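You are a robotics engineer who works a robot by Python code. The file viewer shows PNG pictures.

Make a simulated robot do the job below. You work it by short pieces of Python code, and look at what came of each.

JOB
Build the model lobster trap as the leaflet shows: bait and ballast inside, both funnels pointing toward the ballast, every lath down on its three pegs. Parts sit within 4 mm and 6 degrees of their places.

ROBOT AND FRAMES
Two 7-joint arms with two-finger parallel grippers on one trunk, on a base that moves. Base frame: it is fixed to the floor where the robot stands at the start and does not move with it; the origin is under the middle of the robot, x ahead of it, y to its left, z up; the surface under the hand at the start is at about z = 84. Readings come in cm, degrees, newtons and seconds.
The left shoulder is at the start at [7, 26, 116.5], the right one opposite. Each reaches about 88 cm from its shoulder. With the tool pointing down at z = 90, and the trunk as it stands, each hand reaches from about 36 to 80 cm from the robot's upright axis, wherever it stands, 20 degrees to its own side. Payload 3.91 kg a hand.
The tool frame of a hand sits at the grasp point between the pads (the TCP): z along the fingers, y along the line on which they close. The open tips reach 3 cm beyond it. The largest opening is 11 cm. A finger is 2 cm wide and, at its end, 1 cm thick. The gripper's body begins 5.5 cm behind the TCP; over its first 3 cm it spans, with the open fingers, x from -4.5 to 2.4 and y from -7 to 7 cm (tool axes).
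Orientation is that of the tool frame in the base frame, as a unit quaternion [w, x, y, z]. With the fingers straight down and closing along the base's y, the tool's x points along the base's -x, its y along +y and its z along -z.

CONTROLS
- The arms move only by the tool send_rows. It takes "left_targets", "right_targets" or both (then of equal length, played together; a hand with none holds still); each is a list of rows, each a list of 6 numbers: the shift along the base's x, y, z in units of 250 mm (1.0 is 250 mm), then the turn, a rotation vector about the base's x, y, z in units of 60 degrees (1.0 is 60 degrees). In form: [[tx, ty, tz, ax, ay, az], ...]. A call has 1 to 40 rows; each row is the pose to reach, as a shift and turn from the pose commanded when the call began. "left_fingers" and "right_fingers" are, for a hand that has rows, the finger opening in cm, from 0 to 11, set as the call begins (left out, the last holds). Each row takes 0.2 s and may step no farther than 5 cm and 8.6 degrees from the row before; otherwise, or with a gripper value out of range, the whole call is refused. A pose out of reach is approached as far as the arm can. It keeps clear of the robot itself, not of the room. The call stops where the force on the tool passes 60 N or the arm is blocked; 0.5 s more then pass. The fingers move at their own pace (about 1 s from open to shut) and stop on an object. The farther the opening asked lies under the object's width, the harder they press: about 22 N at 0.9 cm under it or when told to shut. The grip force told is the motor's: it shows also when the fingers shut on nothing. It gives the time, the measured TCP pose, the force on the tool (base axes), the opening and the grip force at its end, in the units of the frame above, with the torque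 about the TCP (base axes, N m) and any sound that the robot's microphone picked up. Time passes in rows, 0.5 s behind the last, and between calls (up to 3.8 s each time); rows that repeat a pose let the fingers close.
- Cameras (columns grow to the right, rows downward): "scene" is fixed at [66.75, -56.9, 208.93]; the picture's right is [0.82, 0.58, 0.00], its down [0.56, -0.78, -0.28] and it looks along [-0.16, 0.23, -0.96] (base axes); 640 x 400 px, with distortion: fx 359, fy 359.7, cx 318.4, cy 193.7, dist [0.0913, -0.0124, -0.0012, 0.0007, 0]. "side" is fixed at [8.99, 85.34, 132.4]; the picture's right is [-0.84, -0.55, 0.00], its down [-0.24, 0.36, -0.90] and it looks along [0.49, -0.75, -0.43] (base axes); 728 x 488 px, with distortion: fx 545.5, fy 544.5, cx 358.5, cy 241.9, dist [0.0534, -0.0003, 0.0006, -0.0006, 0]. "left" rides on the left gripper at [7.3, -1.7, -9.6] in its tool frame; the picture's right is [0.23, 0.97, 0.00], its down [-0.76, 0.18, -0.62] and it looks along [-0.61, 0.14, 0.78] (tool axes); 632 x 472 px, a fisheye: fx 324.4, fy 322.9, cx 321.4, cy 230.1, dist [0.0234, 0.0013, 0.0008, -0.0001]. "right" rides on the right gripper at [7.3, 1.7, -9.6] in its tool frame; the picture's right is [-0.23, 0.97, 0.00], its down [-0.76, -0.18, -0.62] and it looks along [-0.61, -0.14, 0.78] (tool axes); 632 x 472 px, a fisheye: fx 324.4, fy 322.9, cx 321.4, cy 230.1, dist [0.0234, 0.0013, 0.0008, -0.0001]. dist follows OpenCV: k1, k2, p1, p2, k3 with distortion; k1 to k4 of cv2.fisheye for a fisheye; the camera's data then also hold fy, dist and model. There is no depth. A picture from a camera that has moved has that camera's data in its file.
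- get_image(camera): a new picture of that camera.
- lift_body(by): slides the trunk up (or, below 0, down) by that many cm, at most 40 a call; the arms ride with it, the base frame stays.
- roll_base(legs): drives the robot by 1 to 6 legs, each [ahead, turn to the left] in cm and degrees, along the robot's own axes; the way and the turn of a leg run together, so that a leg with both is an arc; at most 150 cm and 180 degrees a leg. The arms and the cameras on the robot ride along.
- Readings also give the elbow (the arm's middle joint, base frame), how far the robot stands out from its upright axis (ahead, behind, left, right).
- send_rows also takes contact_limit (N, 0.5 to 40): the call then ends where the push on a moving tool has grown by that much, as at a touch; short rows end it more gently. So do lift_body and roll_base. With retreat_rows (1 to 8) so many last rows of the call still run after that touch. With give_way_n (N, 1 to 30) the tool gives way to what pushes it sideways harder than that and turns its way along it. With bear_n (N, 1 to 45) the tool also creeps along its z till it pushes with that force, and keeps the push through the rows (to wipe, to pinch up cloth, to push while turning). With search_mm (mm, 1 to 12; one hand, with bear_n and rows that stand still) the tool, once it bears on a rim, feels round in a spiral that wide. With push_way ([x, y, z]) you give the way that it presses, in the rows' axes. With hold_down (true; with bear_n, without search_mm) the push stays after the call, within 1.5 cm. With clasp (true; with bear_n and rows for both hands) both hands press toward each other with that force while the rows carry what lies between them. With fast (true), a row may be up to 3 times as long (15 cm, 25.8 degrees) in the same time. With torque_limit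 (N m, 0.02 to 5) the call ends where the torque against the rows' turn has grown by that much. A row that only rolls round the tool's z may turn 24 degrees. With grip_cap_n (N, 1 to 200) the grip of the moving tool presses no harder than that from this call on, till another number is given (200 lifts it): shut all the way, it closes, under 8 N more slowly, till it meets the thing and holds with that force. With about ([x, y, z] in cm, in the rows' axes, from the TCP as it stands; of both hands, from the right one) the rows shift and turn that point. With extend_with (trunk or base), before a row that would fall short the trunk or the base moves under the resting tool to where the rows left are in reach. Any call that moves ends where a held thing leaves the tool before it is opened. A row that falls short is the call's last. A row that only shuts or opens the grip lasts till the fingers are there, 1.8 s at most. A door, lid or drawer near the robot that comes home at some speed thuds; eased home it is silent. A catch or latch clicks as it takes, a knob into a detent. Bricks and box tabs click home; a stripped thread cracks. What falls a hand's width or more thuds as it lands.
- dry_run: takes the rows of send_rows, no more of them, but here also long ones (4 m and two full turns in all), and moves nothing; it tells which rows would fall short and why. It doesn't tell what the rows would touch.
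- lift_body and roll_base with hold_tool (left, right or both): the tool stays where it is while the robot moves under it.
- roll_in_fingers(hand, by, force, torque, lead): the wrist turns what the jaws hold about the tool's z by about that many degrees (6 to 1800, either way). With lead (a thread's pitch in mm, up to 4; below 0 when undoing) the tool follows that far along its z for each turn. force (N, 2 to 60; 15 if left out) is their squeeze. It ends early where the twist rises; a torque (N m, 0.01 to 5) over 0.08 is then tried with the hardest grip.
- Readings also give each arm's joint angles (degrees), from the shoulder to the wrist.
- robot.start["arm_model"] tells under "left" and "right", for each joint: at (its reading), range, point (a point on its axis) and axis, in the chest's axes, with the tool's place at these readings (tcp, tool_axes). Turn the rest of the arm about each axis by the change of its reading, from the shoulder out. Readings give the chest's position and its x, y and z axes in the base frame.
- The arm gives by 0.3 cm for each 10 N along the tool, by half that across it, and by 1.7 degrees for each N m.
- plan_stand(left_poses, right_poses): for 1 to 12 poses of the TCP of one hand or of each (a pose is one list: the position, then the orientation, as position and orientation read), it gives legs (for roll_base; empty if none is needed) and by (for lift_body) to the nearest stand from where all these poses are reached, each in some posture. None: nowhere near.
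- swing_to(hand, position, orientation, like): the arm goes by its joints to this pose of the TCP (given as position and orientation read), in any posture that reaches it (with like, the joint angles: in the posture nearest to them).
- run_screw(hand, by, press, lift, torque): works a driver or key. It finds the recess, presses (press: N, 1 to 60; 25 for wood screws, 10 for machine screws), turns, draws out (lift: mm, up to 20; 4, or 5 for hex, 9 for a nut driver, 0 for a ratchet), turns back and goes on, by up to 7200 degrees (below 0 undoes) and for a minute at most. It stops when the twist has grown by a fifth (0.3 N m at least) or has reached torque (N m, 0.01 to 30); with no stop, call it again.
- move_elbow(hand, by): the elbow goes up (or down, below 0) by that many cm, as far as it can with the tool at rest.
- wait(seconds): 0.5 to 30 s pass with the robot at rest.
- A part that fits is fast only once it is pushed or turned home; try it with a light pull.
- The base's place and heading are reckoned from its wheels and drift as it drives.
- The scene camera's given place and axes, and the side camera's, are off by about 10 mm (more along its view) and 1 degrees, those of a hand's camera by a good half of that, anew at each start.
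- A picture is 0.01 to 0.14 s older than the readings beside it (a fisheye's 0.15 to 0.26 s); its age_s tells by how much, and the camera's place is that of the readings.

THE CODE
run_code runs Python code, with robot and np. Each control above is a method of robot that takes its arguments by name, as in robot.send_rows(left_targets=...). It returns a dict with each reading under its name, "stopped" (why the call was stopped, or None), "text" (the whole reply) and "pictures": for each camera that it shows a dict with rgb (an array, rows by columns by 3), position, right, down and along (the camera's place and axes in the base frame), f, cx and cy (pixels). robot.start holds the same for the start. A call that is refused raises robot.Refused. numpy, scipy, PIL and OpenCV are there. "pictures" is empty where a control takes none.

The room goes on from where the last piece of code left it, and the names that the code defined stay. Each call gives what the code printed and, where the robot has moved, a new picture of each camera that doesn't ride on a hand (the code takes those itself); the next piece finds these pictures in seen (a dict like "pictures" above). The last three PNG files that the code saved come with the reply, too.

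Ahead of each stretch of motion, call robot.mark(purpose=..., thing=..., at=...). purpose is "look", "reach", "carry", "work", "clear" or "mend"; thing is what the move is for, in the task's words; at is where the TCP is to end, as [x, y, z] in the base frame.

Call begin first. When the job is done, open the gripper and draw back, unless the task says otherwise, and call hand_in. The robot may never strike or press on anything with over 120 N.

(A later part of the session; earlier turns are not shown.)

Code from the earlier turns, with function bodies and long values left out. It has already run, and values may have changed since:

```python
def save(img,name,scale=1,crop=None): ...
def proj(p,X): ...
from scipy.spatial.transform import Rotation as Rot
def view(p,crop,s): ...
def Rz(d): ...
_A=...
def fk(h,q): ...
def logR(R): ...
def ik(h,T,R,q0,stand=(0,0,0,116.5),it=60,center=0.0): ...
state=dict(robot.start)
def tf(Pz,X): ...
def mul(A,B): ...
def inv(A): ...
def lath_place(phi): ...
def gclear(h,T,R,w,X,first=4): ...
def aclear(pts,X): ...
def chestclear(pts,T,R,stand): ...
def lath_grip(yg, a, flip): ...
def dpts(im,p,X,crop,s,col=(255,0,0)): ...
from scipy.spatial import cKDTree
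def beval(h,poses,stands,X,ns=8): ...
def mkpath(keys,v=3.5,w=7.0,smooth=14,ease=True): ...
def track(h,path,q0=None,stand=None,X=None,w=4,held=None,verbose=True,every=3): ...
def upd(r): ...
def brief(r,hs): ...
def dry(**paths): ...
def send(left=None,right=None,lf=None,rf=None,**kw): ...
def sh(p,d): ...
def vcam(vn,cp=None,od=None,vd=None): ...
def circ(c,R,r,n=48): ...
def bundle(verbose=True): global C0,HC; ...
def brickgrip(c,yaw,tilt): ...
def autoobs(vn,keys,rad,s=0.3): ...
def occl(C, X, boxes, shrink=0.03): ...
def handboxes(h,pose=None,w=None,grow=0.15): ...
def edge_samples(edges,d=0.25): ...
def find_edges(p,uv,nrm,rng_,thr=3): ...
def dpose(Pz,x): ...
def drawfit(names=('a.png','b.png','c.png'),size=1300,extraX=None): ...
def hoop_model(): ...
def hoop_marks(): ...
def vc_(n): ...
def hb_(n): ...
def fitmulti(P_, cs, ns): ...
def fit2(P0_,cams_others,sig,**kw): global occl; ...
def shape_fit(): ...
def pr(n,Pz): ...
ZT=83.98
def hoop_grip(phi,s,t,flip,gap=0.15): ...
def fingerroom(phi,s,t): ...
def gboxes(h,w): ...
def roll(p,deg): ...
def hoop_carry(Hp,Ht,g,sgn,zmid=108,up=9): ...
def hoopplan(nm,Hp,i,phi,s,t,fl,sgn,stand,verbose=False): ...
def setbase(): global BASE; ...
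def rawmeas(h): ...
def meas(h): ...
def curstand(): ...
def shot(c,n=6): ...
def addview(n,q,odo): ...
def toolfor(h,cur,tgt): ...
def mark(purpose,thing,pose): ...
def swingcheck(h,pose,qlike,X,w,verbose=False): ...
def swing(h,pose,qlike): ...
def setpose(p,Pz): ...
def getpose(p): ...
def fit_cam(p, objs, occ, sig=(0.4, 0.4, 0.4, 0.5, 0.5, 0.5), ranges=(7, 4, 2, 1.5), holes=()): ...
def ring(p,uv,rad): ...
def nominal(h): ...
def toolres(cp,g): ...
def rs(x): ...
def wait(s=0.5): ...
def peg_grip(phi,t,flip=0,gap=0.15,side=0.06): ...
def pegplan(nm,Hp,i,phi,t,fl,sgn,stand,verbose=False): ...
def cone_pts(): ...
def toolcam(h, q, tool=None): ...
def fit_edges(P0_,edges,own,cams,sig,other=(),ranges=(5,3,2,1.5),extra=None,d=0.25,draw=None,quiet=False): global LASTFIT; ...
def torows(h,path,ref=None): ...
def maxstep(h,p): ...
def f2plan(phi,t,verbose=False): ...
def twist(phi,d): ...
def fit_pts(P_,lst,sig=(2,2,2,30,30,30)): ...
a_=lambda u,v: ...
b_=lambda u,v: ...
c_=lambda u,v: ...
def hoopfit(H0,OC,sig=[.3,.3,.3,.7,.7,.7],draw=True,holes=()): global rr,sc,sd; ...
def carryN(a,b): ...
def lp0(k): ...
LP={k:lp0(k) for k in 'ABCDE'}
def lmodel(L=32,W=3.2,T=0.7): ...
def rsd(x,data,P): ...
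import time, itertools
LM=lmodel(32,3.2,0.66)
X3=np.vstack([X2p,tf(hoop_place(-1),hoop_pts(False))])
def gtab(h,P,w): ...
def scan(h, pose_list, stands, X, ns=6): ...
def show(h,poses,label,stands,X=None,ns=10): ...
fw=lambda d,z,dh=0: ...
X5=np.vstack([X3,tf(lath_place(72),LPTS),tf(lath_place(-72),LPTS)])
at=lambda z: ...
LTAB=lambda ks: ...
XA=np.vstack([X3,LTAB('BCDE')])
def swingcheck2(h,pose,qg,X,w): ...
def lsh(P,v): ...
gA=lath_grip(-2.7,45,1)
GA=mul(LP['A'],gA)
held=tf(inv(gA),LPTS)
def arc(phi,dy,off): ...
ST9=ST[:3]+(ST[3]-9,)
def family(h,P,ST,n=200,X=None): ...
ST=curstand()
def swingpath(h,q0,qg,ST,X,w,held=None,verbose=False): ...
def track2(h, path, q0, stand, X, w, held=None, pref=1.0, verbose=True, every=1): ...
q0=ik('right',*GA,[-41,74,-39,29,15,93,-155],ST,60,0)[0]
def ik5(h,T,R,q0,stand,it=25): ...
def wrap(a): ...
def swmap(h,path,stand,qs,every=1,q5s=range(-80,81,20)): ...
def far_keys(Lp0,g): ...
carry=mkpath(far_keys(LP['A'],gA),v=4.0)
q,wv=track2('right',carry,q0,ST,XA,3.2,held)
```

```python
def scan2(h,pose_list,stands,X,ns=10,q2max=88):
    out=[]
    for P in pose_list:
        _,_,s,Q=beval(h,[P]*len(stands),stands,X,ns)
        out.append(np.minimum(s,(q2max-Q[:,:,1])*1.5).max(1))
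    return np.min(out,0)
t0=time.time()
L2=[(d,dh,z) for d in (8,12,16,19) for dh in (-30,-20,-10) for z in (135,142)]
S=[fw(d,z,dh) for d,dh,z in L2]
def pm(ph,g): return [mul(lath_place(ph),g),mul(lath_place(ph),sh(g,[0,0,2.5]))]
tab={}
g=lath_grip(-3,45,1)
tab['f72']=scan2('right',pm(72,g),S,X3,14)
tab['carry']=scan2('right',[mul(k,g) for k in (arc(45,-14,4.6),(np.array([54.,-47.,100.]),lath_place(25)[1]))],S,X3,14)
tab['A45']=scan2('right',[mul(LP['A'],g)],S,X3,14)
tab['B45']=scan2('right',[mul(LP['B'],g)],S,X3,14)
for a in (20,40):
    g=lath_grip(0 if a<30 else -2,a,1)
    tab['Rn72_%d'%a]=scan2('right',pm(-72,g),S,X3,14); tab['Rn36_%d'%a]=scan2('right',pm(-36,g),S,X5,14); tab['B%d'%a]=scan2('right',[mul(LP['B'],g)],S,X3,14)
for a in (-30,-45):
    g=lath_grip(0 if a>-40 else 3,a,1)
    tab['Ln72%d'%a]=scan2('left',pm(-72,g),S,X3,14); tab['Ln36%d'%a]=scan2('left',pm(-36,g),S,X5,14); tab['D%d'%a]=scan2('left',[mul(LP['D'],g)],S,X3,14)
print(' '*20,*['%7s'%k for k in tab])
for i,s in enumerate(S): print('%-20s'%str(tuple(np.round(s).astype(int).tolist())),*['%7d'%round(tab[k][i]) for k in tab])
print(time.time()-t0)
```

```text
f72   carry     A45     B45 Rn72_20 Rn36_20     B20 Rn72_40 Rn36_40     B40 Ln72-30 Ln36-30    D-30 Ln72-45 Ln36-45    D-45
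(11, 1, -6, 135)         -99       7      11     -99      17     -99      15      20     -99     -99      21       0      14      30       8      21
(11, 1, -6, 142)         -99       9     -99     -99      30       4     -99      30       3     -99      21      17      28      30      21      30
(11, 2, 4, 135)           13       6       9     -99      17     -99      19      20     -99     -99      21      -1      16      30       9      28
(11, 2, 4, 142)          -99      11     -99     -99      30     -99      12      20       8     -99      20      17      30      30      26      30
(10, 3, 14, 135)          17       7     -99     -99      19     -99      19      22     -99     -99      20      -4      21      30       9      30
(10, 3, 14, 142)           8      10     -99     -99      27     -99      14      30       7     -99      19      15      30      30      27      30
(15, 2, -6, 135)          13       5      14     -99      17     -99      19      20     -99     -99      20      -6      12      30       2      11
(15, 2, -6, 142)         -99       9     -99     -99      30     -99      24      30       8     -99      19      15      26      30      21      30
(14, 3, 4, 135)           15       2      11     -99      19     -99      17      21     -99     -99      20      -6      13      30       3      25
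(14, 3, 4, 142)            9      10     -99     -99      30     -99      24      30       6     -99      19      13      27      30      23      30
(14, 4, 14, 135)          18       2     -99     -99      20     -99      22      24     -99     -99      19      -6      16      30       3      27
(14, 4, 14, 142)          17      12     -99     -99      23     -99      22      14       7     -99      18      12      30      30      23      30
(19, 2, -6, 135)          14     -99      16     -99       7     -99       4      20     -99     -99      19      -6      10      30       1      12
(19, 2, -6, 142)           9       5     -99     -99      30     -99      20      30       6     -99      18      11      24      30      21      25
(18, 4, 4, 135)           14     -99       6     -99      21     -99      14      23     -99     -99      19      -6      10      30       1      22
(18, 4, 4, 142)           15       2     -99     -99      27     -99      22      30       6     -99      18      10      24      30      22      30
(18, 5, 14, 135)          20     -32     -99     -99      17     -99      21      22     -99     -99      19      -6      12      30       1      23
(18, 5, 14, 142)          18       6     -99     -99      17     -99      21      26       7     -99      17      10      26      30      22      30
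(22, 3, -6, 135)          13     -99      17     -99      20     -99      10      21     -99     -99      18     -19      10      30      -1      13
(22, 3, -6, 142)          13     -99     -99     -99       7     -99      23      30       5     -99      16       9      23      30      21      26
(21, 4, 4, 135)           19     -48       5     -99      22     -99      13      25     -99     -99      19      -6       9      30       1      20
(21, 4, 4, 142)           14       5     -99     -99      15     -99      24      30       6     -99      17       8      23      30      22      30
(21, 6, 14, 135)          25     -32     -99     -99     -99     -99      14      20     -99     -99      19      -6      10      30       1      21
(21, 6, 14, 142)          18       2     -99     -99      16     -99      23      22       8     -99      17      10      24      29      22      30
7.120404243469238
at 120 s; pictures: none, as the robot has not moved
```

```python
t0=time.time()
B3=[(x,y,hd) for x in (4,12,20) for y in (-36,-26,-16,-6) for hd in (-15,0,15,30)]
ZS=(124,133,142)
S=[b+(z,) for b in B3 for z in ZS]
TB={}
def job(n,h,poses,X): TB[n]=scan2(h,poses,S,X,10).reshape(len(B3),len(ZS))
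g=lath_grip(-3.5,42,1)
job('f72','right',pm(72,g)[:1]+[mul(k,g) for k in (arc(50,-10,4.6),(np.array([54.,-47.,100.]),lath_place(25)[1]))],X3)
for k in 'ABC': job(k+'42','right',[mul(LP[k],g)],X3)
for a in (0,25):
    g=lath_grip(0,a,1)
    for ph in (-72,-36,0,36): job('R%d_%d'%(ph,a),'right',pm(ph,g)[:1],X3)
    for k in 'BC': job(k+str(a),'right',[mul(LP[k],g)],X3)
job('RE','right',[mul(LP['E'],lath_grip(-6,45,1))],X3)
g=lath_grip(0,-35,1); job('Ln36','left',pm(-36,g)[:1],X5); job('D35','left',[mul(LP['D'],g)],X3)
print(time.time()-t0)
print(' '*14,*['%7s'%k for k in TB])
for i,s in enumerate(B3): print('%-14s'%str(s),*['%5s/%d'%(round(TB[k][i].max()) if TB[k][i].max()>-50 else '-',TB[k][i].argmax()) for k in TB])
```

```text
-/0    26/0    25/0     -/0     -/0     -/0     -/0     -/0    29/2    13/0     7/1     3/2     -/0     -/0    30/0    17/0     -/0    14/2    30/2
(4, -36, 0)        -/0    21/0    24/0    24/0     -/0     -/0     -/0     -/0    18/2    27/2     8/1    10/1     8/0     -/0    28/0    30/0     -/0    19/2    29/2
(4, -36, 15)      26/0    14/2    20/2    29/1     -/0     7/2     5/1     -/0    30/2    30/2    10/2    21/2    26/2    22/0    25/1    30/0     -/0    27/2    24/1
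(4, -36, 30)      16/0    16/2    17/2    30/2     -/0     2/2    19/0    18/0    28/2    30/2    11/2    22/2    28/2    30/0    18/0    29/2     -/0    30/2     6/0
(4, -26, -15)      -/0    13/0    16/0     -/0     2/1     3/2     -/0     -/0    25/2    22/0    21/1    14/2     7/0     -/0    22/0    19/0     -/0    10/2    27/2
(4, -26, 0)        -/0    10/0    16/1    11/0     2/1     -/0     3/0     -/0    24/2    30/2    22/1    23/2    23/2    12/0    21/0    23/1     -/0    16/2    26/2
(4, -26, 15)      23/1    11/2    25/2    19/1     2/1     2/2    20/0    11/0    24/1    28/2    23/2    27/2    29/2    30/0    16/0    29/2     -/0    26/2    25/2
(4, -26, 30)      21/0    18/0    22/2    23/1     2/1     -/0    19/0    20/2    23/0    25/2    23/2    18/2    26/2    30/0     9/1    27/2     -/0    30/2    24/2
(4, -16, -15)      -/0    18/2     6/0     -/0    16/2    17/2     2/0     -/0    30/2    25/0    30/1    27/2    22/0     2/0    21/2     -/0     -/0    12/2    27/0
(4, -16, 0)       13/0    10/2    11/1     -/0    16/2     8/2    18/0     2/0    23/2    27/1    30/2    23/2    28/0    27/0    14/2    15/0     -/0    20/2    30/2
(4, -16, 15)      16/1    19/2    17/1    15/0    14/2     2/2    19/0    19/0    21/0    30/2    30/2    15/2    28/2    30/2    17/0    14/1     -/0    29/2    30/2
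(4, -16, 30)      22/0    27/2    19/1     4/0    12/1     -/0    16/2    18/2    27/0    30/2    30/2     8/2    16/2    30/2    29/0    23/2     -/0    30/2    30/1
(4, -6, -15)       -/0    10/0     -/0     -/0    30/2    21/2    16/0     -/0    25/2     -/0    30/2    21/2    30/0    12/0     8/1     -/0     -/0    20/2    24/2
(4, -6, 0)         3/0    14/2     -/0     -/0    29/2    10/2    20/0     6/0    30/2    24/0    30/2    15/2    30/2    27/1     9/1     -/0     -/0    28/2    30/2
(4, -6, 15)      -46/1    17/2    18/0     -/0    26/2     8/2    16/2    15/0    24/2    30/1    30/2     8/2    21/2    28/2    23/2     8/0     -/0    30/2    30/2
(4, -6, 30)       20/1    17/1    16/0     -/0    18/2     3/2    13/2    17/2    28/0    30/2    28/2     4/2    11/2    29/2    20/2    13/0     -/0    21/2    30/2
(12, -36, -15)     -/0    20/0    25/0    25/0     -/0     -/0     -/0     -/0    26/2    24/1    10/1     5/2     -/0     -/0    29/1    30/0     -/0    10/2    30/2
(12, -36, 0)       9/0    12/1    24/0    27/0     -/0     -/0     -/0     -/0    26/2    30/2     9/1     7/2     8/2     4/0    30/1    30/0     -/0    11/2    29/2
(12, -36, 15)     26/1    10/0    18/2    28/2     -/0     2/2     3/0     3/0    30/2    30/2     8/1    18/2    23/2    28/0    21/2    30/1     -/0    17/2    29/2
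(12, -36, 30)     17/1    11/2    25/0    23/2     -/0     -/0    19/0    22/1    22/2    30/2     7/1    12/2    27/2    30/0    14/1    22/2     -/0    26/2    16/1
(12, -26, -15)     -/0    11/0    14/1    11/0     6/1     5/2     -/0     -/0    24/2    24/1    24/1    18/2     9/2     -/0    23/0    22/0     -/0     6/2    20/0
(12, -26, 0)      23/0     7/2    15/2    20/0     3/1     2/2     2/0     -/0    27/2    25/2    23/1    21/2    23/2    21/0    23/0    25/2     -/0     9/2    19/2
(12, -26, 15)     22/2    14/2    16/2    25/2     2/1     -/0    16/0    21/0    27/2    23/1    21/1    16/2    26/2    30/0    19/0    20/2     -/0    15/2    30/2
(12, -26, 30)     20/2    20/2    21/0    30/2     -/0     -/0    19/1    22/0    15/1    24/0    19/1    12/2    16/2    30/1    26/0    19/0     5/0    24/2    25/2
(12, -16, -15)    12/0    12/2     8/1     -/0    20/1     7/2     3/0     -/0    21/2    24/2    30/2    22/2    23/2    12/0    11/2    22/1     -/0     8/2    23/0
(12, -16, 0)      21/1    13/0    12/2    11/0    17/1     2/2    16/0    13/0    21/0    30/2    30/2    17/2    26/2    30/0    14/0    25/2     -/0    13/2    30/2
(12, -16, 15)     19/0    22/0    26/2    20/1    12/2     -/0    16/2    21/0    22/0    25/2    30/2    11/2    16/2    30/1    21/0    19/2     -/0    19/2    30/2
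(12, -16, 30)     12/0    23/2    26/2    22/1     8/2     -/0    13/2    20/2    24/0    24/0    26/2     7/2     5/2    30/2     9/1    17/2    10/0    27/2    30/2
(12, -6, -15)      -/0    12/2     5/0     -/0    30/2    11/2    17/0     -/0    30/2    30/1    30/2    15/2    28/2    24/0    24/2     -/0     -/0    17/2    16/2
(12, -6, 0)        2/0    23/2    16/0     -/0    28/2     4/2    17/2    19/0    22/2    30/2    30/2     9/2    20/2    27/2    22/2    19/1     -/0    22/2    30/2
(12, -6, 15)      19/0    24/2    21/1     -/0    18/2     4/2    13/2    18/2    23/0    30/2    30/2     4/2     9/2    29/2    14/2    10/1     2/0    26/2    30/2
(12, -6, 30)      10/1    15/1    12/0     -/0     9/1     3/2     2/2    18/2    30/0    30/2    21/2     2/2     -/0    30/2    26/2    17/1     8/0    25/2    30/2
(20, -36, -15)     -/0    10/0    24/0    28/0     -/0     -/0     -/0     -/0    22/2    27/2    13/1     6/2     -/0     -/0    30/1    30/0     -/0     9/2    28/2
(20, -36, 0)      15/0     5/0    13/0    27/0     -/0     -/0     -/0     -/0    24/2    27/2    10/1     4/2     5/2     9/0    25/1    30/1     -/0     8/2    24/2
(20, -36, 15)     23/2    11/2    13/2    21/2     -/0     -/0     -/0     7/0    26/2    29/2     6/1    12/2    16/2    28/0    17/2    28/1     -/0    10/2    30/2
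(20, -36, 30)      3/1     4/2    15/2    17/2     -/0     -/0    11/0    26/0    22/2    29/2     3/1     3/2    21/2    30/0    13/2    19/2    13/0    16/2    17/1
(20, -26, -15)    10/0    13/0    11/2    21/2     8/1     2/2     -/0     -/0    27/2    24/1    28/1    15/2     8/2     5/0    25/0    26/0     -/0     5/2    18/2
(20, -26, 0)      25/1    11/2    10/2    21/2     3/1     -/0     -/0     3/0    28/2    29/2    24/1    14/2    18/2    24/0    16/1    26/0     -/0     6/2    27/0
(20, -26, 15)     16/2     3/2    13/2    23/2     -/0     -/0     8/0    24/0    21/2    29/2    18/2    10/2    21/2    30/0     8/1    18/2     7/0     9/2    28/2
(20, -26, 30)     13/1    15/2    18/2    19/2     -/0     -/0    15/2    26/0    13/2    18/0    13/2     8/2    10/2    30/2    15/0    22/0    19/0    14/2    27/2
(20, -16, -15)    21/0    16/2    13/2    13/1    19/2     1/2     -/0     -/0    20/1    30/2    30/2    17/2    23/2    20/0    10/1    23/2     -/0     8/2    15/0
(20, -16, 0)      22/2    20/2    13/2    14/2    13/2     0/2     9/0    19/0    20/0    21/1    30/2    14/2    17/2    30/0    17/0    14/2     -/0    10/2    23/2
(20, -16, 15)     23/0    16/2    22/2    29/2     7/2    -1/2    14/2    24/0    16/1    21/0    28/2    11/2     7/2    30/2    25/0    18/0    13/0    13/2    30/2
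(20, -16, 30)     20/2    20/2    27/2    25/2     1/2    -2/2     6/2    22/1    16/0    27/0    17/1     8/2     -/0    27/2    23/0    30/0    21/0    18/2    30/2
(20, -6, -15)     11/1    23/2     9/1     -/0    30/2     3/2    11/1    12/0    20/2    30/2    30/2     8/2    19/2    29/0    14/2    12/1     -/0    16/2    21/2
(20, -6, 0)       13/0    21/2    22/1    14/0    22/2     2/2    14/2    22/0    20/0    28/2    30/2     5/2     8/2    28/2    13/2    23/2     5/0    19/2    23/2
(20, -6, 15)      21/0    26/2    22/1    20/0    14/1     1/2     3/2    20/1    25/0    24/2    22/1     4/2     -/0    30/2    15/2    20/2    13/0    23/2    30/2
(20, -6, 30)      14/2    12/1    19/1    19/0     7/1     0/2     -/0    20/2    23/0    28/0    16/2     5/2     -/0    23/2    23/2    27/2    19/0    23/2    30/2
at 120 s; pictures: none, as the robot has not moved
```

```python
def far_keys2(L1,g):
    ks=[L1,
        (np.array([46.,-55.5,89.]),Rz(-10)@lath_place(8)[1]),
        (np.array([54.,-47.,92.]),Rz(-21)@lath_place(22)[1]),
        (np.array([58.5,-36.,96.5]),Rz(-8)@lath_place(38)[1]),
        arc(58,-9,4.4),arc(69,-2,3.8),arc(72,0,3.2),arc(72,0,2.3)]
    return [mul(k,g) for k in ks]
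ST5=ST[:3]+(ST[3]+4.5,)
L1=sh(LP['A'],[0,0,4.5])
carry=mkpath(far_keys2(L1,gA),v=4.0); print(len(carry))
swmap('right',[mul(L1,gA)]+carry,ST5,np.array([-41,74,-39,29,15,93,-155.]))
q,wv=track2('right',carry,q0,ST5,XA,3.2,held,every=2); print(wv)
q,wv=track('right',carry,q0,ST5,XA,3.2,held,every=2); print(wv)
```

```text
17
                 -80            -60            -40            -20              0             20             40             60             80
 0                -               -               -  -27,75 m -2(7)  -40,75 m  4(7)  -40,72 m 20(6)               -               -               - [ 36. -67.  91.]
 1                -               -   -5,72 m 13(7)  -31,77 m -6(7)  -43,77 m  8(7)  -42,74 m 23(1)  -30,67 m 13(6)               -               - [ 38. -66.  92.]
 2                -               -  -10,78 m  2(7)  -36,80 m  0(7)  -46,80 m 16(7)  -45,78 m 20(1)  -36,74 m 25(6)               -               - [ 41. -64.  92.]
 3                -   17,72 m 15(6)  -13,81 m -6(7)  -38,82 m  8(7)  -47,82 m 18(1)  -43,81 m 22(1)  -34,78 m 31(1)  -20,67 m 15(6)               - [ 44. -61.  92.]
 4                -   17,78 m  2(7)  -14,83 m  0(7)  -39,84 m 17(7)  -48,85 m 17(1)  -40,84 m 25(1)  -26,82 m 36(6)  -18,75 m 24(5)               - [ 47. -59.  92.]
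 5                -   17,81 m -7(7)  -11,85 m 11(7)  -38,86 m 27(1)  -49,87 m 16(1)  -27,87 m 38(1)   -5,85 m 40(6)   -4,80 m 24(5)               - [ 50. -56.  93.]
 6    44,73 m  4(5)   23,82 m  3(7)    5,86 m 20(7)  -11,88 m 36(7)               -   63,88 m  9(3)   45,86 m 21(3)   25,82 m 24(5)    3,73 m  4(5) [ 52. -53.  94.]
 7    53,73 m -4(7)   48,81 m 10(7)   58,85 m 27(7)   86,86 m  1(3)  101,85 m-20(3)   96,84 m-22(3)   80,83 m-12(3)   56,81 m  6(3)   23,75 m  4(5) [ 54. -50.  95.]
 8    66,68 m -6(7)   71,77 m 14(7)   83,80 m  9(3)   95,81 m -7(3)  101,80 m-19(3)   98,79 m-23(3)   87,79 m-18(3)   68,77 m -3(3)   34,73 m  4(5) [ 56. -47.  97.]
 9    72,57 m -6(3)   80,70 m 10(3)   88,74 m  2(3)   95,75 m -8(3)   98,75 m-16(3)   95,75 m-19(3)   87,75 m-15(3)   70,74 m  0(3)   32,68 m  4(5) [ 58. -44.  98.]
10                -   82,63 m  3(3)   88,67 m  0(3)   93,69 m -7(3)   94,70 m-12(3)   92,70 m-14(3)   84,70 m-10(3)   68,70 m  6(3)               - [ 60. -40.  99.]
11                -   82,57 m  1(3)   86,62 m  0(3)   89,65 m -3(3)   90,66 m -8(3)   87,66 m -9(3)   80,67 m -4(3)   65,66 m 12(3)               - [ 60. -36.  98.]
12                -   80,51 m -1(3)   83,57 m  2(3)   86,60 m  0(3)   86,62 m -3(3)   83,62 m -3(3)   76,63 m  1(3)   61,62 m 15(6)               - [ 61. -32.  98.]
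13                -   77,43 m -5(3)   80,51 m  3(3)   81,55 m  3(3)   81,57 m  2(3)   77,58 m  3(3)   70,58 m 11(3)   54,56 m  7(6)               - [ 61. -28.  97.]
14                -   71,34 m-12(3)   76,45 m  5(3)   76,50 m  8(3)   75,53 m  9(3)   70,54 m 12(3)   62,53 m 14(6)   47,48 m -5(6)               - [ 62. -25.  96.]
15                -               -   70,39 m  7(3)   70,45 m 13(3)   68,47 m 16(6)   63,48 m 14(6)   55,47 m  8(6)               -               - [ 62. -21.  95.]
16                -               -   66,34 m  3(6)   66,41 m 12(6)   64,44 m 14(6)   59,45 m 12(6)   51,42 m  3(6)               -               - [ 62. -19.  93.]
17                -               -   66,35 m  5(6)   66,41 m 13(6)   64,44 m 15(6)   59,45 m 13(6)   51,42 m  5(6)               -               - [ 61. -18.  93.]
   0 [ 37.8 -65.8  91.5] [ -41   73  -39   30   26   92 -140] e0.0 m23 arm15.7 grip11.1 chest41.5 held11.3 [ 28. -57. 122.]
   2 [ 44.2 -61.3  91.9] [ -30   76  -49   34   48   86 -105] e0.0 m29 arm16.0 grip8.7 chest41.8 held4.8 [ 30. -56. 122.]
   4 [ 49.7 -55.9  93.4] [ -6  78 -76  36  66  80 -73] e0.0 m18 arm16.5 grip9.0 chest42.0 held5.5 [ 34. -55. 123.]
   6 [ 54.5 -50.   95.4] [  43   80 -128   44   69   74  -58] e0.0 m15 arm18.0 grip10.8 chest42.1 held2.6 [ 39. -53. 125.]
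   8 [ 58.2 -43.6  97.9] [  53   73 -125   41   72   90  -41] e0.0 m12 arm18.5 grip11.7 chest40.8 held3.3 [ 43. -50. 124.]
  10 [ 60.3 -36.2  98.3] [  59   66 -124   43   65   98  -34] e0.0 m17 arm17.2 grip11.7 chest39.3 held3.9 [ 46. -46. 123.]
  12 [ 61.3 -28.4  97.3] [  64   58 -127   46   51  100  -36] e0.0 m15 arm15.5 grip10.7 chest37.6 held3.4 [ 49. -42. 122.]
  14 [ 62.  -21.1  94.6] [  62   49 -123   43   24  101  -49] e0.0 m14 arm10.6 grip5.1 chest35.3 held2.4 [ 51. -37. 120.]
  16 [ 61.  -18.1  92.9] [  59   45 -120   41   20  101  -48] e0.0 m14 arm7.9 grip3.1 chest33.9 held0.8 [ 51. -35. 118.]
[ 0.  11.8  7.9  3.1 33.9  0.8]
   0 [ 37.8 -65.8  91.5] [ -42   74  -38   32   23   91 -143] e0.0 m24 arm15.7 grip11.1 chest41.7 held11.3 [ 28. -57. 123.]
   2 [ 44.2 -61.3  91.9] [ -39   80  -41   43   32   82 -121] e0.0 m27 arm16.0 grip8.7 chest42.4 held4.8 [ 31. -56. 125.]
   4 [ 49.7 -55.9  93.4] [ -24   87  -53   55   23   74 -112] e0.0 m41 arm16.4 grip9.0 chest42.7 held5.5 [ 35. -56. 129.]
   6 [ 54.5 -50.   95.4] [  51   84 -100   54  -51   72 -153] e0.0 m19 arm18.0 grip10.8 chest42.2 held2.6 [ 39. -53. 129.]
   8 [ 58.2 -43.6  97.9] [  84   72 -138   52  -53   82 -148] e0.0 m9 arm19.2 grip11.7 chest40.9 held3.3 [ 46. -48. 130.]
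  10 [ 60.3 -36.2  98.3] [  85   61 -145   53  -46   89 -135] e0.0 m2 arm18.0 grip11.7 chest39.3 held3.9 [ 50. -43. 129.]
  12 [ 61.3 -28.4  97.3] [  81   53 -143   52  -35   94 -116] e0.0 m4 arm15.6 grip10.7 chest37.7 held3.4 [ 53. -38. 127.]
  14 [ 62.  -21.1  94.6] [  71   44 -134   43  -23  101  -95] e0.0 m13 arm10.6 grip5.1 chest35.4 held2.4 [ 54. -34. 122.]
  16 [ 61.  -18.1  92.9] [  66   43 -128   42  -14  100  -82] e0.0 m15 arm7.9 grip3.1 chest34.3 held0.8 [ 53. -33. 120.]
[ 0.   2.   7.9  3.1 34.3  0.8]
at 120 s; pictures: none, as the robot has not moved
```

```python
pre=sh(GA,[0,0,6]); ql=ik('right',*pre,[-57,71,-17,28,52,101,-117],curstand(),60,0)[0]; print(np.round(ql),swingcheck2('right',pre,ql,np.vstack([XA,LTAB('A')]),2))
mark('reach','lath',pre)
r=swing('right',pre,ql)
pr('tool',meas('right'))
rr=shot('right'); sd=shot('side'); sc=shot('scene')
La=fit_edges(LP['A'],*LM,[toolcam('right',rr)],[.4,.4,.2,.5,.5,1.0],handboxes('right'),ranges=(12,8,4,2,1.5)); pr('A in hand cam',La); pr('A',LP['A'])
drawfit(names=('a.png',),size=1100,extraX=tf(La,np.array([[0,y,.66] for y in (-13.95,0,13.95)])))
save(rr['rgb'],'b.png',1.5)
```

```text
[ -57.   71.  -17.   28.   52.  101. -117.] (array([13. ,  4.6, 39.5, 91.6, 16.3]), np.float64(46.4))
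t 124.0 stopped: None
  right [35.5, -67.26, 92.76] F [-0.9, -0.4, 0.2] M [-0.02, 0.02, -0.01] w 1.98 g 0.1 q [-56, 71, -16, 28, 54, 103, -115]
  chest [2.89, -0.16, 128.71] base [2.45, 0.08, 22.9]
tool [ 36.16 -66.83  92.76] [-179.94  -44.82   93.72]
fit d [-0.34  0.05 -0.17 -0.07  0.22 -0.01] n [210] med px [0.11]
A in hand cam [ 35.51 -62.06  83.81] [-0.07  0.22  3.68]
A [ 35.85 -62.09  83.98] [-0.    0.    3.69]
at 124 s; pictures: scene, side, a.png, b.png
```

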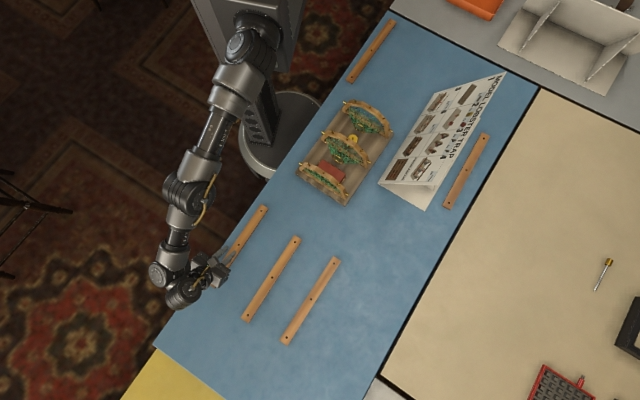

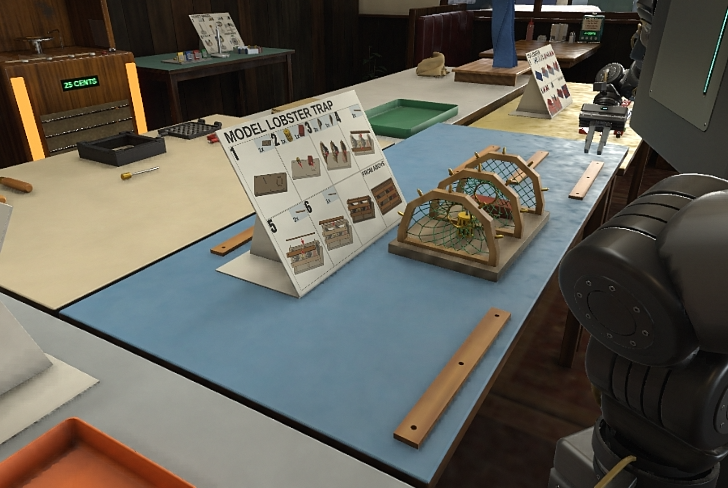

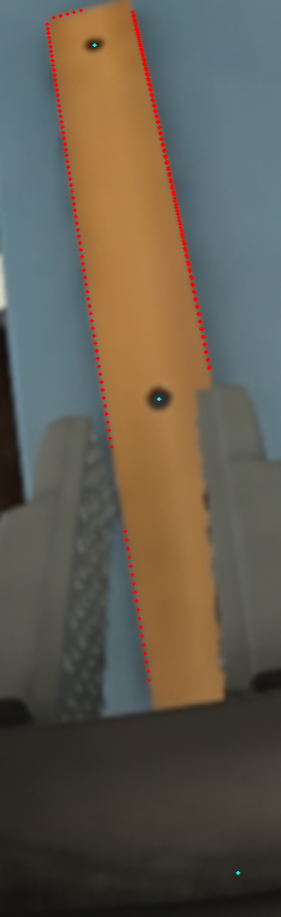

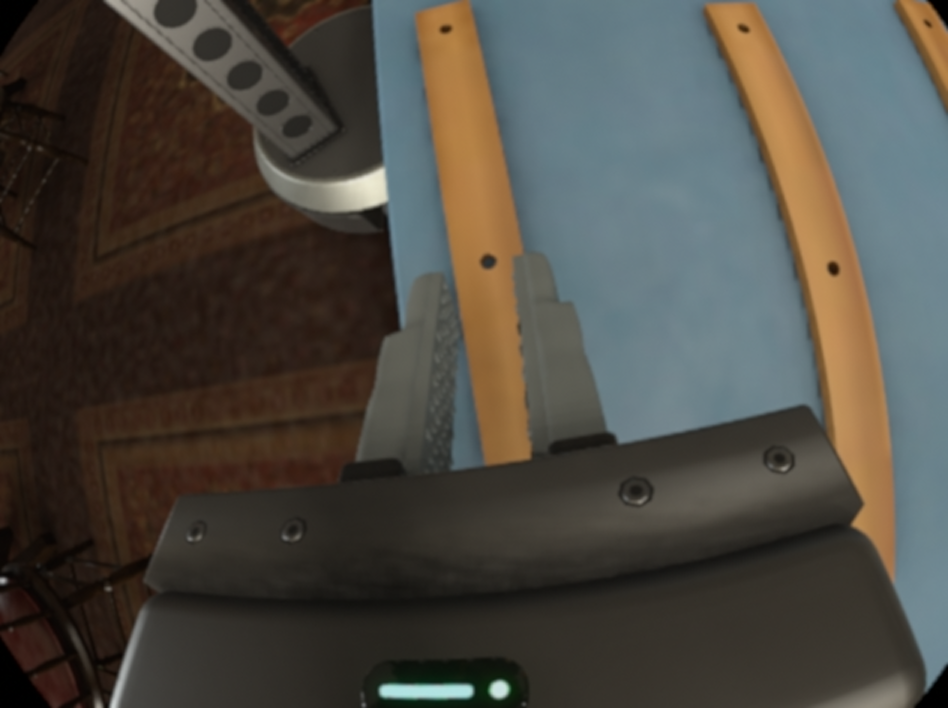

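```python
wait(); rr=shot('right')
La=fit_edges(La,*LM,[toolcam('right',rr)],[.4,.4,.2,.5,.5,1.0],handboxes('right'),ranges=(4,2,1.5)); pr('A in hand cam',La); pr('tool',meas('right'))
LAr=(np.r_[La[0][:2],ZT],Rz(3.68)); GA=mul(LAr,gA)
desc=[sh(GA,[0,0,z]) for z in (5.0,3.6,2.3,1.3,0.6,0.2,0)]
for dz in (4.5,3.0):
    L1=sh(LAr,[0,0,4.5]); carry=mkpath(far_keys2(L1,gA),v=4.0)
    print(dz); dry(right=desc+([sh(GA,[0,0,4.5-dz])] if dz<4.5 else [])+[sh(p,[0,0,-dz]) for p in carry+[mul(lath_place(72),gA)]])
```

```text
fit d [-0.1  -0.   -0.02  0.03  0.25 -0.13] n [207] med px [0.11]
A in hand cam [ 35.41 -62.07  83.8 ] [-0.03  0.47  3.55]
tool [ 36.16 -66.81  92.77] [-179.73  -44.83   93.63]
4.5
DRY every row is in reach
3.0
DRY right hand would fall short: row 17, 18, 19, 20, 21, 22, 23, 24, 25, 26 (row 17: joint 1 at its end (1 is at the shoulder); short by 1.4 cm and 2.0 degrees; another posture of the arm reaches the last pose; with extend_with the robot looks for a place from which the rows are in reach)
at 125 s; pictures: scene, side
```

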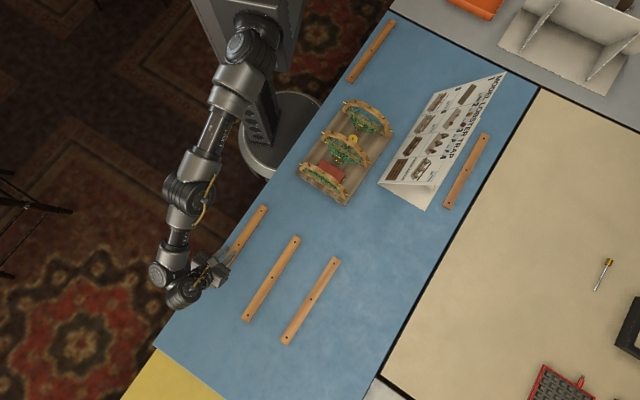

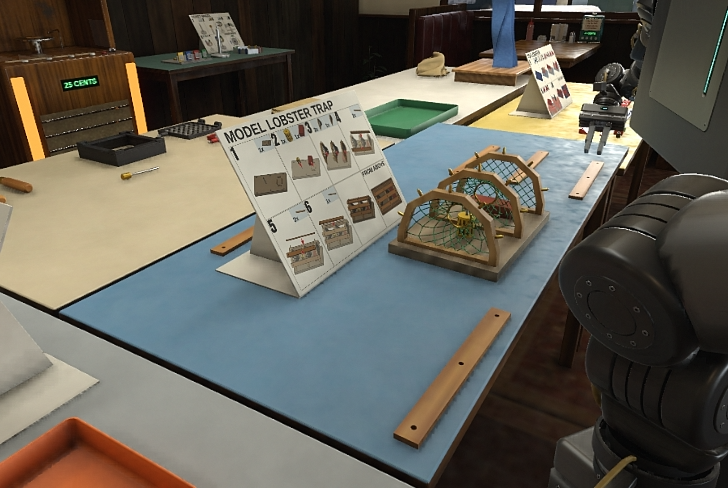

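```python
mark('reach','lath',GA)
r=send(right=desc,rf=4.8,contact_limit=4)
def lowcorner(h):
    w=state[h+'_gripper_width']; return np.round(tf(meas(h),np.array([[x,s*(w/2+y),3] for x in (-1,1) for s in (-1,1) for y in (0,1)]))[:,2].min(),2)
pr('tool',meas('right')); pr('GA',GA); print('low corner',lowcorner('right'))
rr=shot('right'); sd=shot('side',12)
La2=fit_edges(La,*LM,[toolcam('right',rr)],[.4,.4,.3,.5,.5,1.0],handboxes('right'),ranges=(8,4,2,1.5)); pr('A in hand cam',La2)
save(rr['rgb'],'b.png',1.5)
uv=proj(sd,meas('right')[0])[0].astype(int); crop=(uv[0]-40,uv[1]-35,uv[0]+40,uv[1]+40); im=view(sd,crop,12)
w=state['right_gripper_width']; dpts(im,sd,tf(meas('right'),np.array([[x,s*(w/2+y),3] for x in (-1,1) for s in (-1,1) for y in (0,1)])),crop,12); save(im,'a.png')
```

```text
t 127.4 stopped: None
  right [34.99, -67.46, 86.94] F [0.2, -0.2, 0.3] M [-0.01, -0.01, 0.03] w 4.79 g 0.2 q [-37, 68, -39, 19, 34, 101, -136]
  extra {"right joints allow a turn about the tool's z of": [330.0, -20.0]}
  chest [2.88, -0.18, 128.71] base [2.45, 0.08, 22.9]
tool [ 35.66 -67.04  86.94] [179.81 -45.26  93.65]
GA [ 35.72 -66.88  86.93] [180.   -45.    93.68]
low corner 84.11
fit d [ 0.01 -0.   -0.13  0.05 -0.16 -0.05] n [212] med px [0.1]
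A in hand cam [ 35.41 -62.07  83.67] [0.02 0.31 3.49]
at 127 s; pictures: scene, side, b.png, a.png
```

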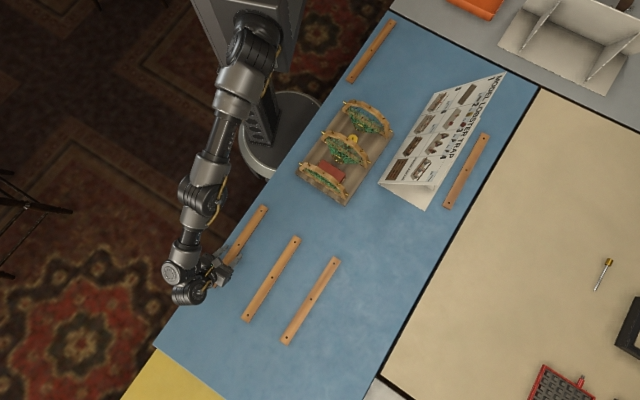

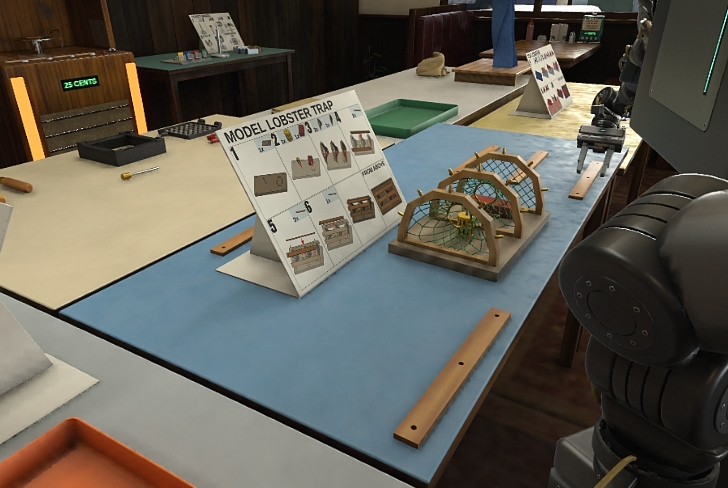

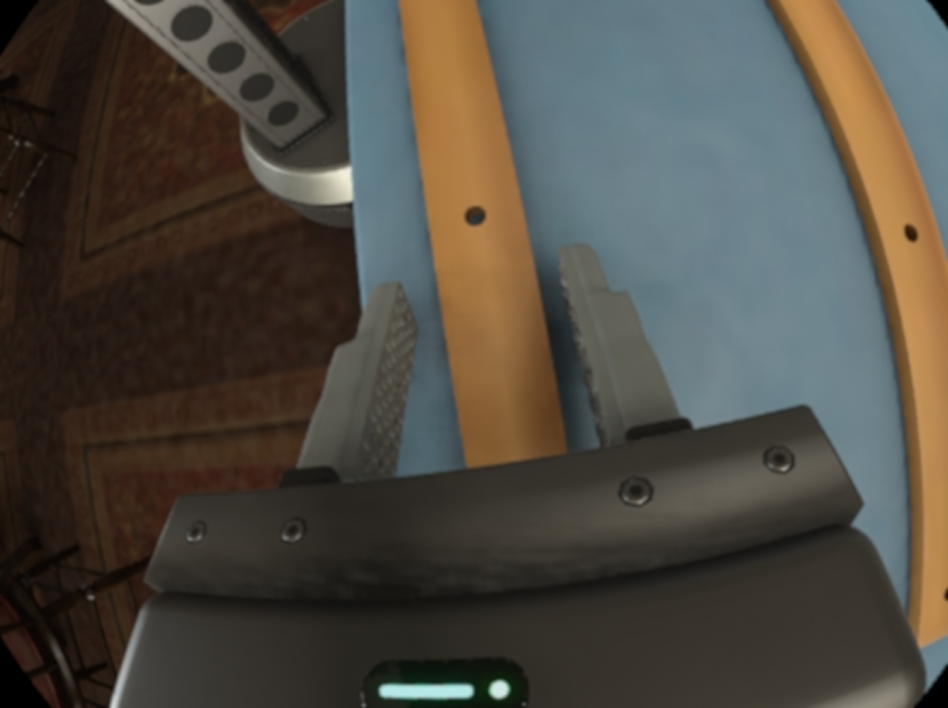

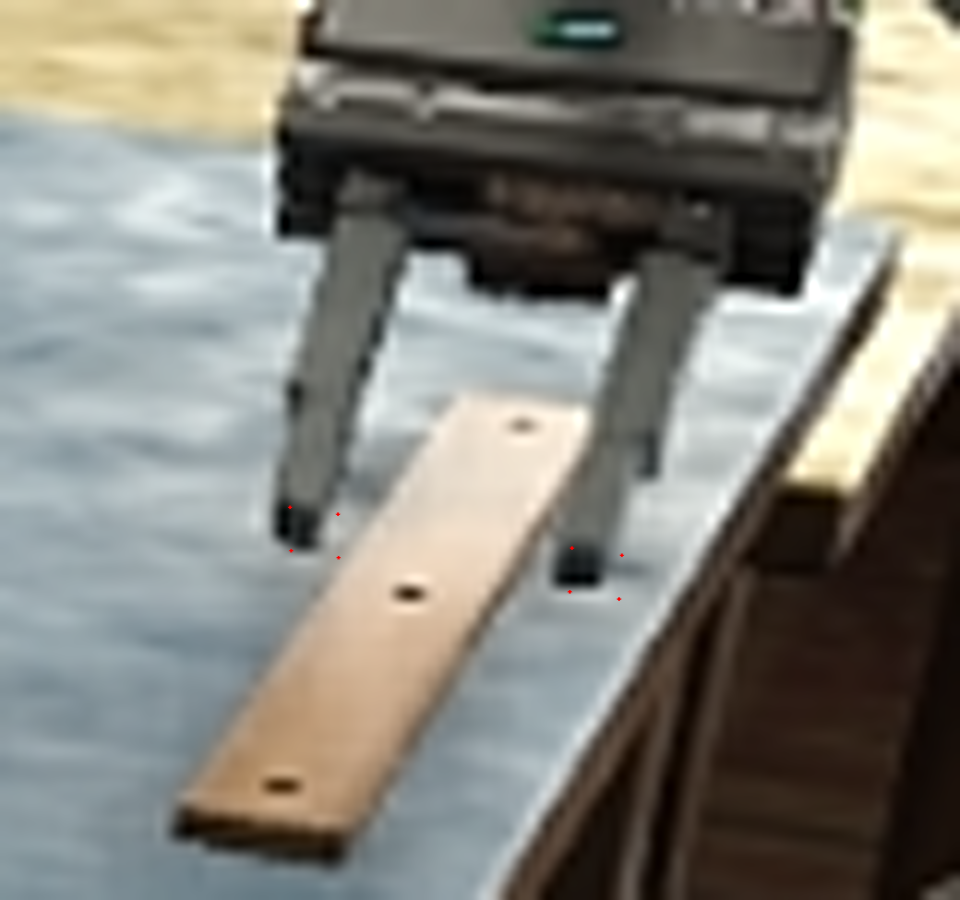

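```python
G=meas('right')
mark('reach','lath',sh(G,[0,0,-0.25]))
r=send(right=[sh(G,[0,0,-z]) for z in (0.08,0.16,0.22,0.28)],contact_limit=1.5)
pr('tool',meas('right')); print('low corner',lowcorner('right'))
rr=shot('right'); sd=shot('side',12)
La2=fit_edges(La2,*LM,[toolcam('right',rr)],[.4,.4,.3,.5,.5,1.0],handboxes('right'),ranges=(4,2,1.5)); pr('A in hand cam',La2)
im=view(sd,crop,12); dpts(im,sd,tf(meas('right'),np.array([[x,s*(w/2+y),3] for x in (-1,1) for s in (-1,1) for y in (0,1)])),crop,12); save(im,'a.png')
```

```text
t 129.0 stopped: stopped in row 4 (right hand): the force on the tool changed by as much as was asked; the commanded pose now lies on the row's line, as far along as the tool got
  right [35.11, -67.4, 86.77] F [-0.5, -0.9, 0.6] M [0.01, -0.01, 0.01] w 4.79 g 0.0 q [-35, 68, -41, 18, 32, 101, -138]
  extra {"right joints allow a turn about the tool's z of": [330.0, -20.0], 'stopped in row 4 (right hand)': "the force on the tool changed by as much as was asked; the commanded pose now lies on the row's line, as far along as the tool got"}
  chest [2.87, -0.16, 128.71] base [2.45, 0.08, 22.9]
tool [ 35.78 -66.98  86.77] [179.89 -45.    93.71]
low corner 83.94
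fit d [ 0.05  0.    0.2  -0.19  0.01  0.1 ] n [205] med px [0.1]
A in hand cam [ 35.46 -62.06  83.86] [-0.17  0.32  3.59]
at 129 s; pictures: scene, side, a.png
```

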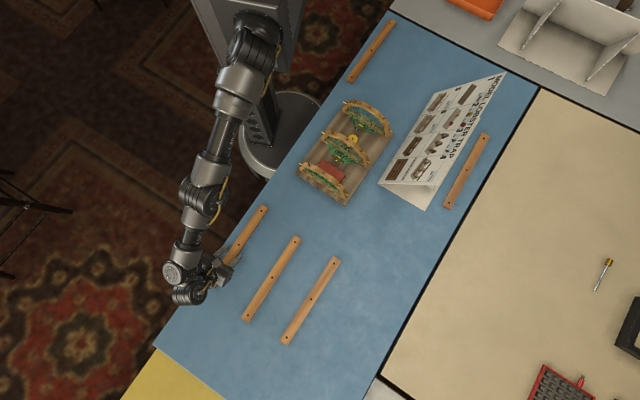

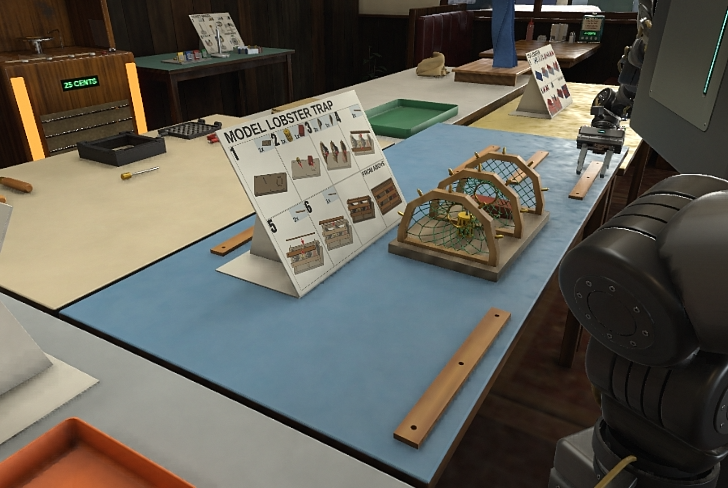

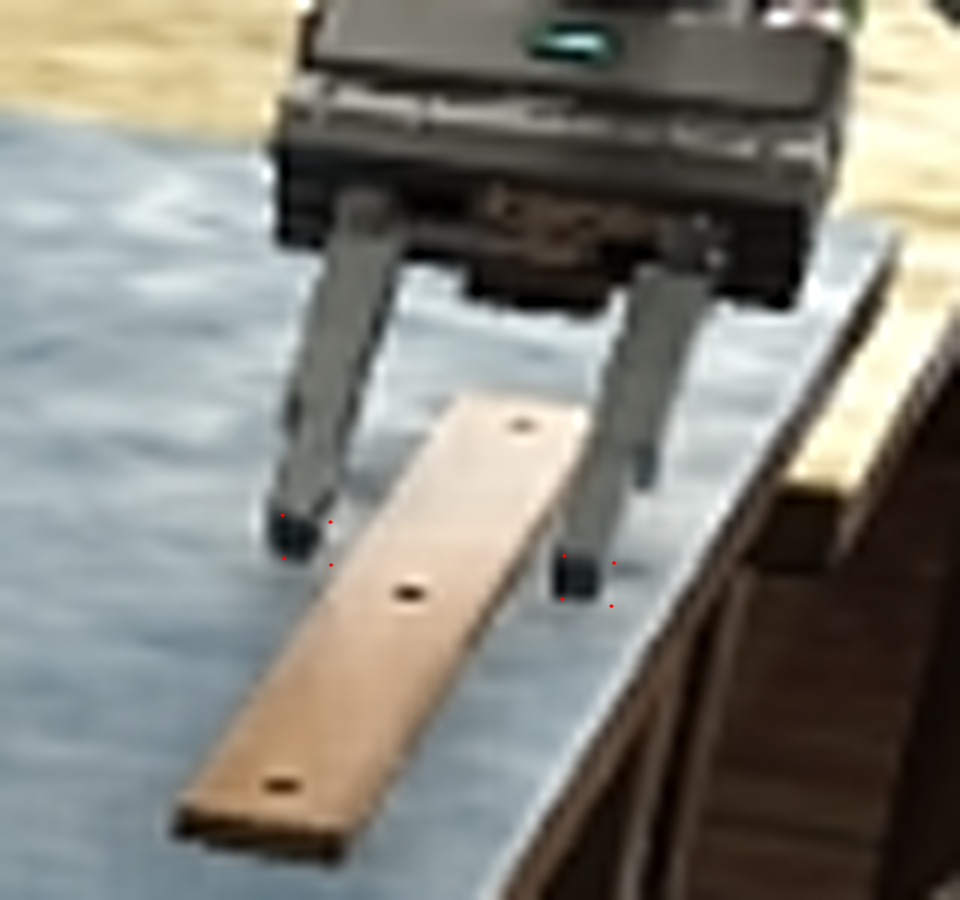

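```python
G=meas('right')
mark('reach','lath',G)
r=send(right=[sh(G,[0,0,0.04])],rf=0)
wait(); rr=shot('right'); G=meas('right')
La3=fit_edges(La2,*LM,[toolcam('right',rr)],[.4,.4,.3,.5,.5,1.0],handboxes('right'),ranges=(5,3,2,1.5)); pr('A in hand cam',La3)
Lin=(np.r_[La3[0][:2],ZT],Rz(Rot.from_matrix(La3[1]).as_euler('xyz',degrees=True)[2])); gA2=mul(inv(Lin),G); pr('grip',gA2); pr('plan',gA)
for dz in (4.0,4.5,5.0,5.5,6.0):
    L1=sh(Lin,[0,0,dz]); carry=mkpath(far_keys2(L1,gA2),v=4.0)
    print(dz,end=' '); dry(right=[sh(p,[0,0,-dz]) for p in carry+[mul(lath_place(72),gA2)]])
```

```text
t 129.8 stopped: None
  right [35.03, -67.49, 86.89] F [0.2, 0.0, 0.1] M [0.0, 0.01, 0.01] w 3.11 g 21.9 q [-37, 69, -40, 20, 32, 100, -138]
  extra {"right joints allow a turn about the tool's z of": [330.0, -20.0]}
  chest [2.94, -0.2, 128.63] base [2.45, 0.08, 22.9]
fit d [-0.11 -0.    0.11  0.09  0.03 -0.04] n [143] med px [0.09]
A in hand cam [ 35.35 -62.07  83.97] [-0.08  0.35  3.55]
grip [ 0.03 -5.01  2.89] [179.99 -45.08  90.11]
plan [ 0.   -4.82  2.95] [180. -45.  90.]
4.0 DRY right hand would fall short: row 8, 9, 10, 11, 12, 13, 14, 15, 16, 17, 18 (row 8: joint 1 at its end (1 is at the shoulder); short by 2.0 cm and 3.0 degrees; another posture of the arm reaches the last pose; with extend_with the robot looks for a place from which the rows are in reach)
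4.5 DRY every row is in reach
5.0 DRY every row is in reach
5.5 DRY every row is in reach
6.0 DRY every row is in reach
at 130 s; pictures: scene, side
```

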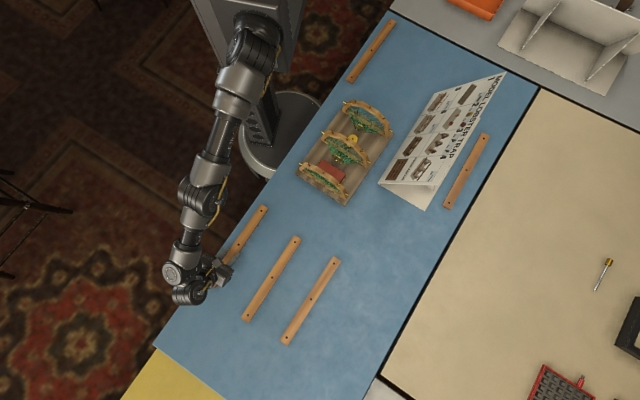

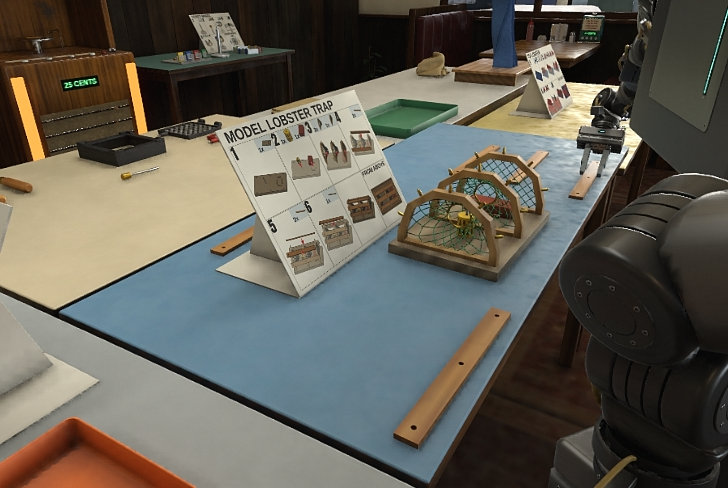

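```python
mark('carry','lath',sh(G,[0,0,5.5]))
r=robot.lift_body(by=5.5); upd(r); brief(r,['right'])
HOL=np.array([[0,y,.66] for y in (-13.95,0,13.95)])
def lathfit(h,L0,OCx=(),cams=('side','scene'),draw=True,sig=[.4,.4,.4,1.2,.6,.7],rg=(2,2,2,1.5,1.5),hand=True):
    global rr,sd,sc
    rr=shot(h); sd=shot('side',10); sc=shot('scene',10); Lh=None
    if hand:
        Lh=fit_edges(L0,*LM,[toolcam(h,rr)],[.4,.4,.4,2.5,.7,1.0],handboxes(h),ranges=(8,5,3,2,1.5)); pr('hand cam',Lh); pr('   in hand',mul(inv(meas(h)),Lh))
    Lw=fit_edges(L0,*LM,[{'side':sd,'scene':sc}[c] for c in cams],sig,handboxes(h)+list(OCx),ranges=rg); pr('fixed cams',Lw)
    if draw: drawfit(names=('a.png','b.png'),size=1000,extraX=tf(Lw,HOL))
    return Lw,Lh
wait(); L0=mul(meas('right'),inv(gA2)); pr('expected',L0); pr('   in hand',inv(gA2))
Lw,Lh=lathfit('right',sh(L0,[0.45,0,0]))
```

```text
t 131.7 stopped: None
  right [35.09, -67.4, 92.38] F [-0.3, -0.5, 0.2] M [0.0, 0.0, 0.01] w 3.11 g 21.8 q [-38, 69, -40, 20, 32, 99, -138]
  chest [2.99, -0.15, 133.94] base [2.45, 0.08, 22.9]
expected [ 35.43 -61.98  89.5 ] [0.   0.   3.55]
   in hand [ 1.49 -0.02  5.59] [134.92   0.07  90.08]
fit d [-0.45 -0.   -0.04 -0.08  0.2   0.06] n [144] med px [0.09]
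hand cam [ 35.43 -62.01  89.46] [-0.08  0.2   3.61]
   in hand [ 1.44 -0.02  5.6 ] [134.84  -0.11  90.18]
fit d [-0.02 -0.12  0.06 -0.16  0.09 -0.07] n [111, 254] med px [0.36, 0.18]
fixed cams [ 35.87 -62.1   89.56] [-0.16  0.09  3.48]
at 132 s; pictures: scene, side, a.png, b.png
```

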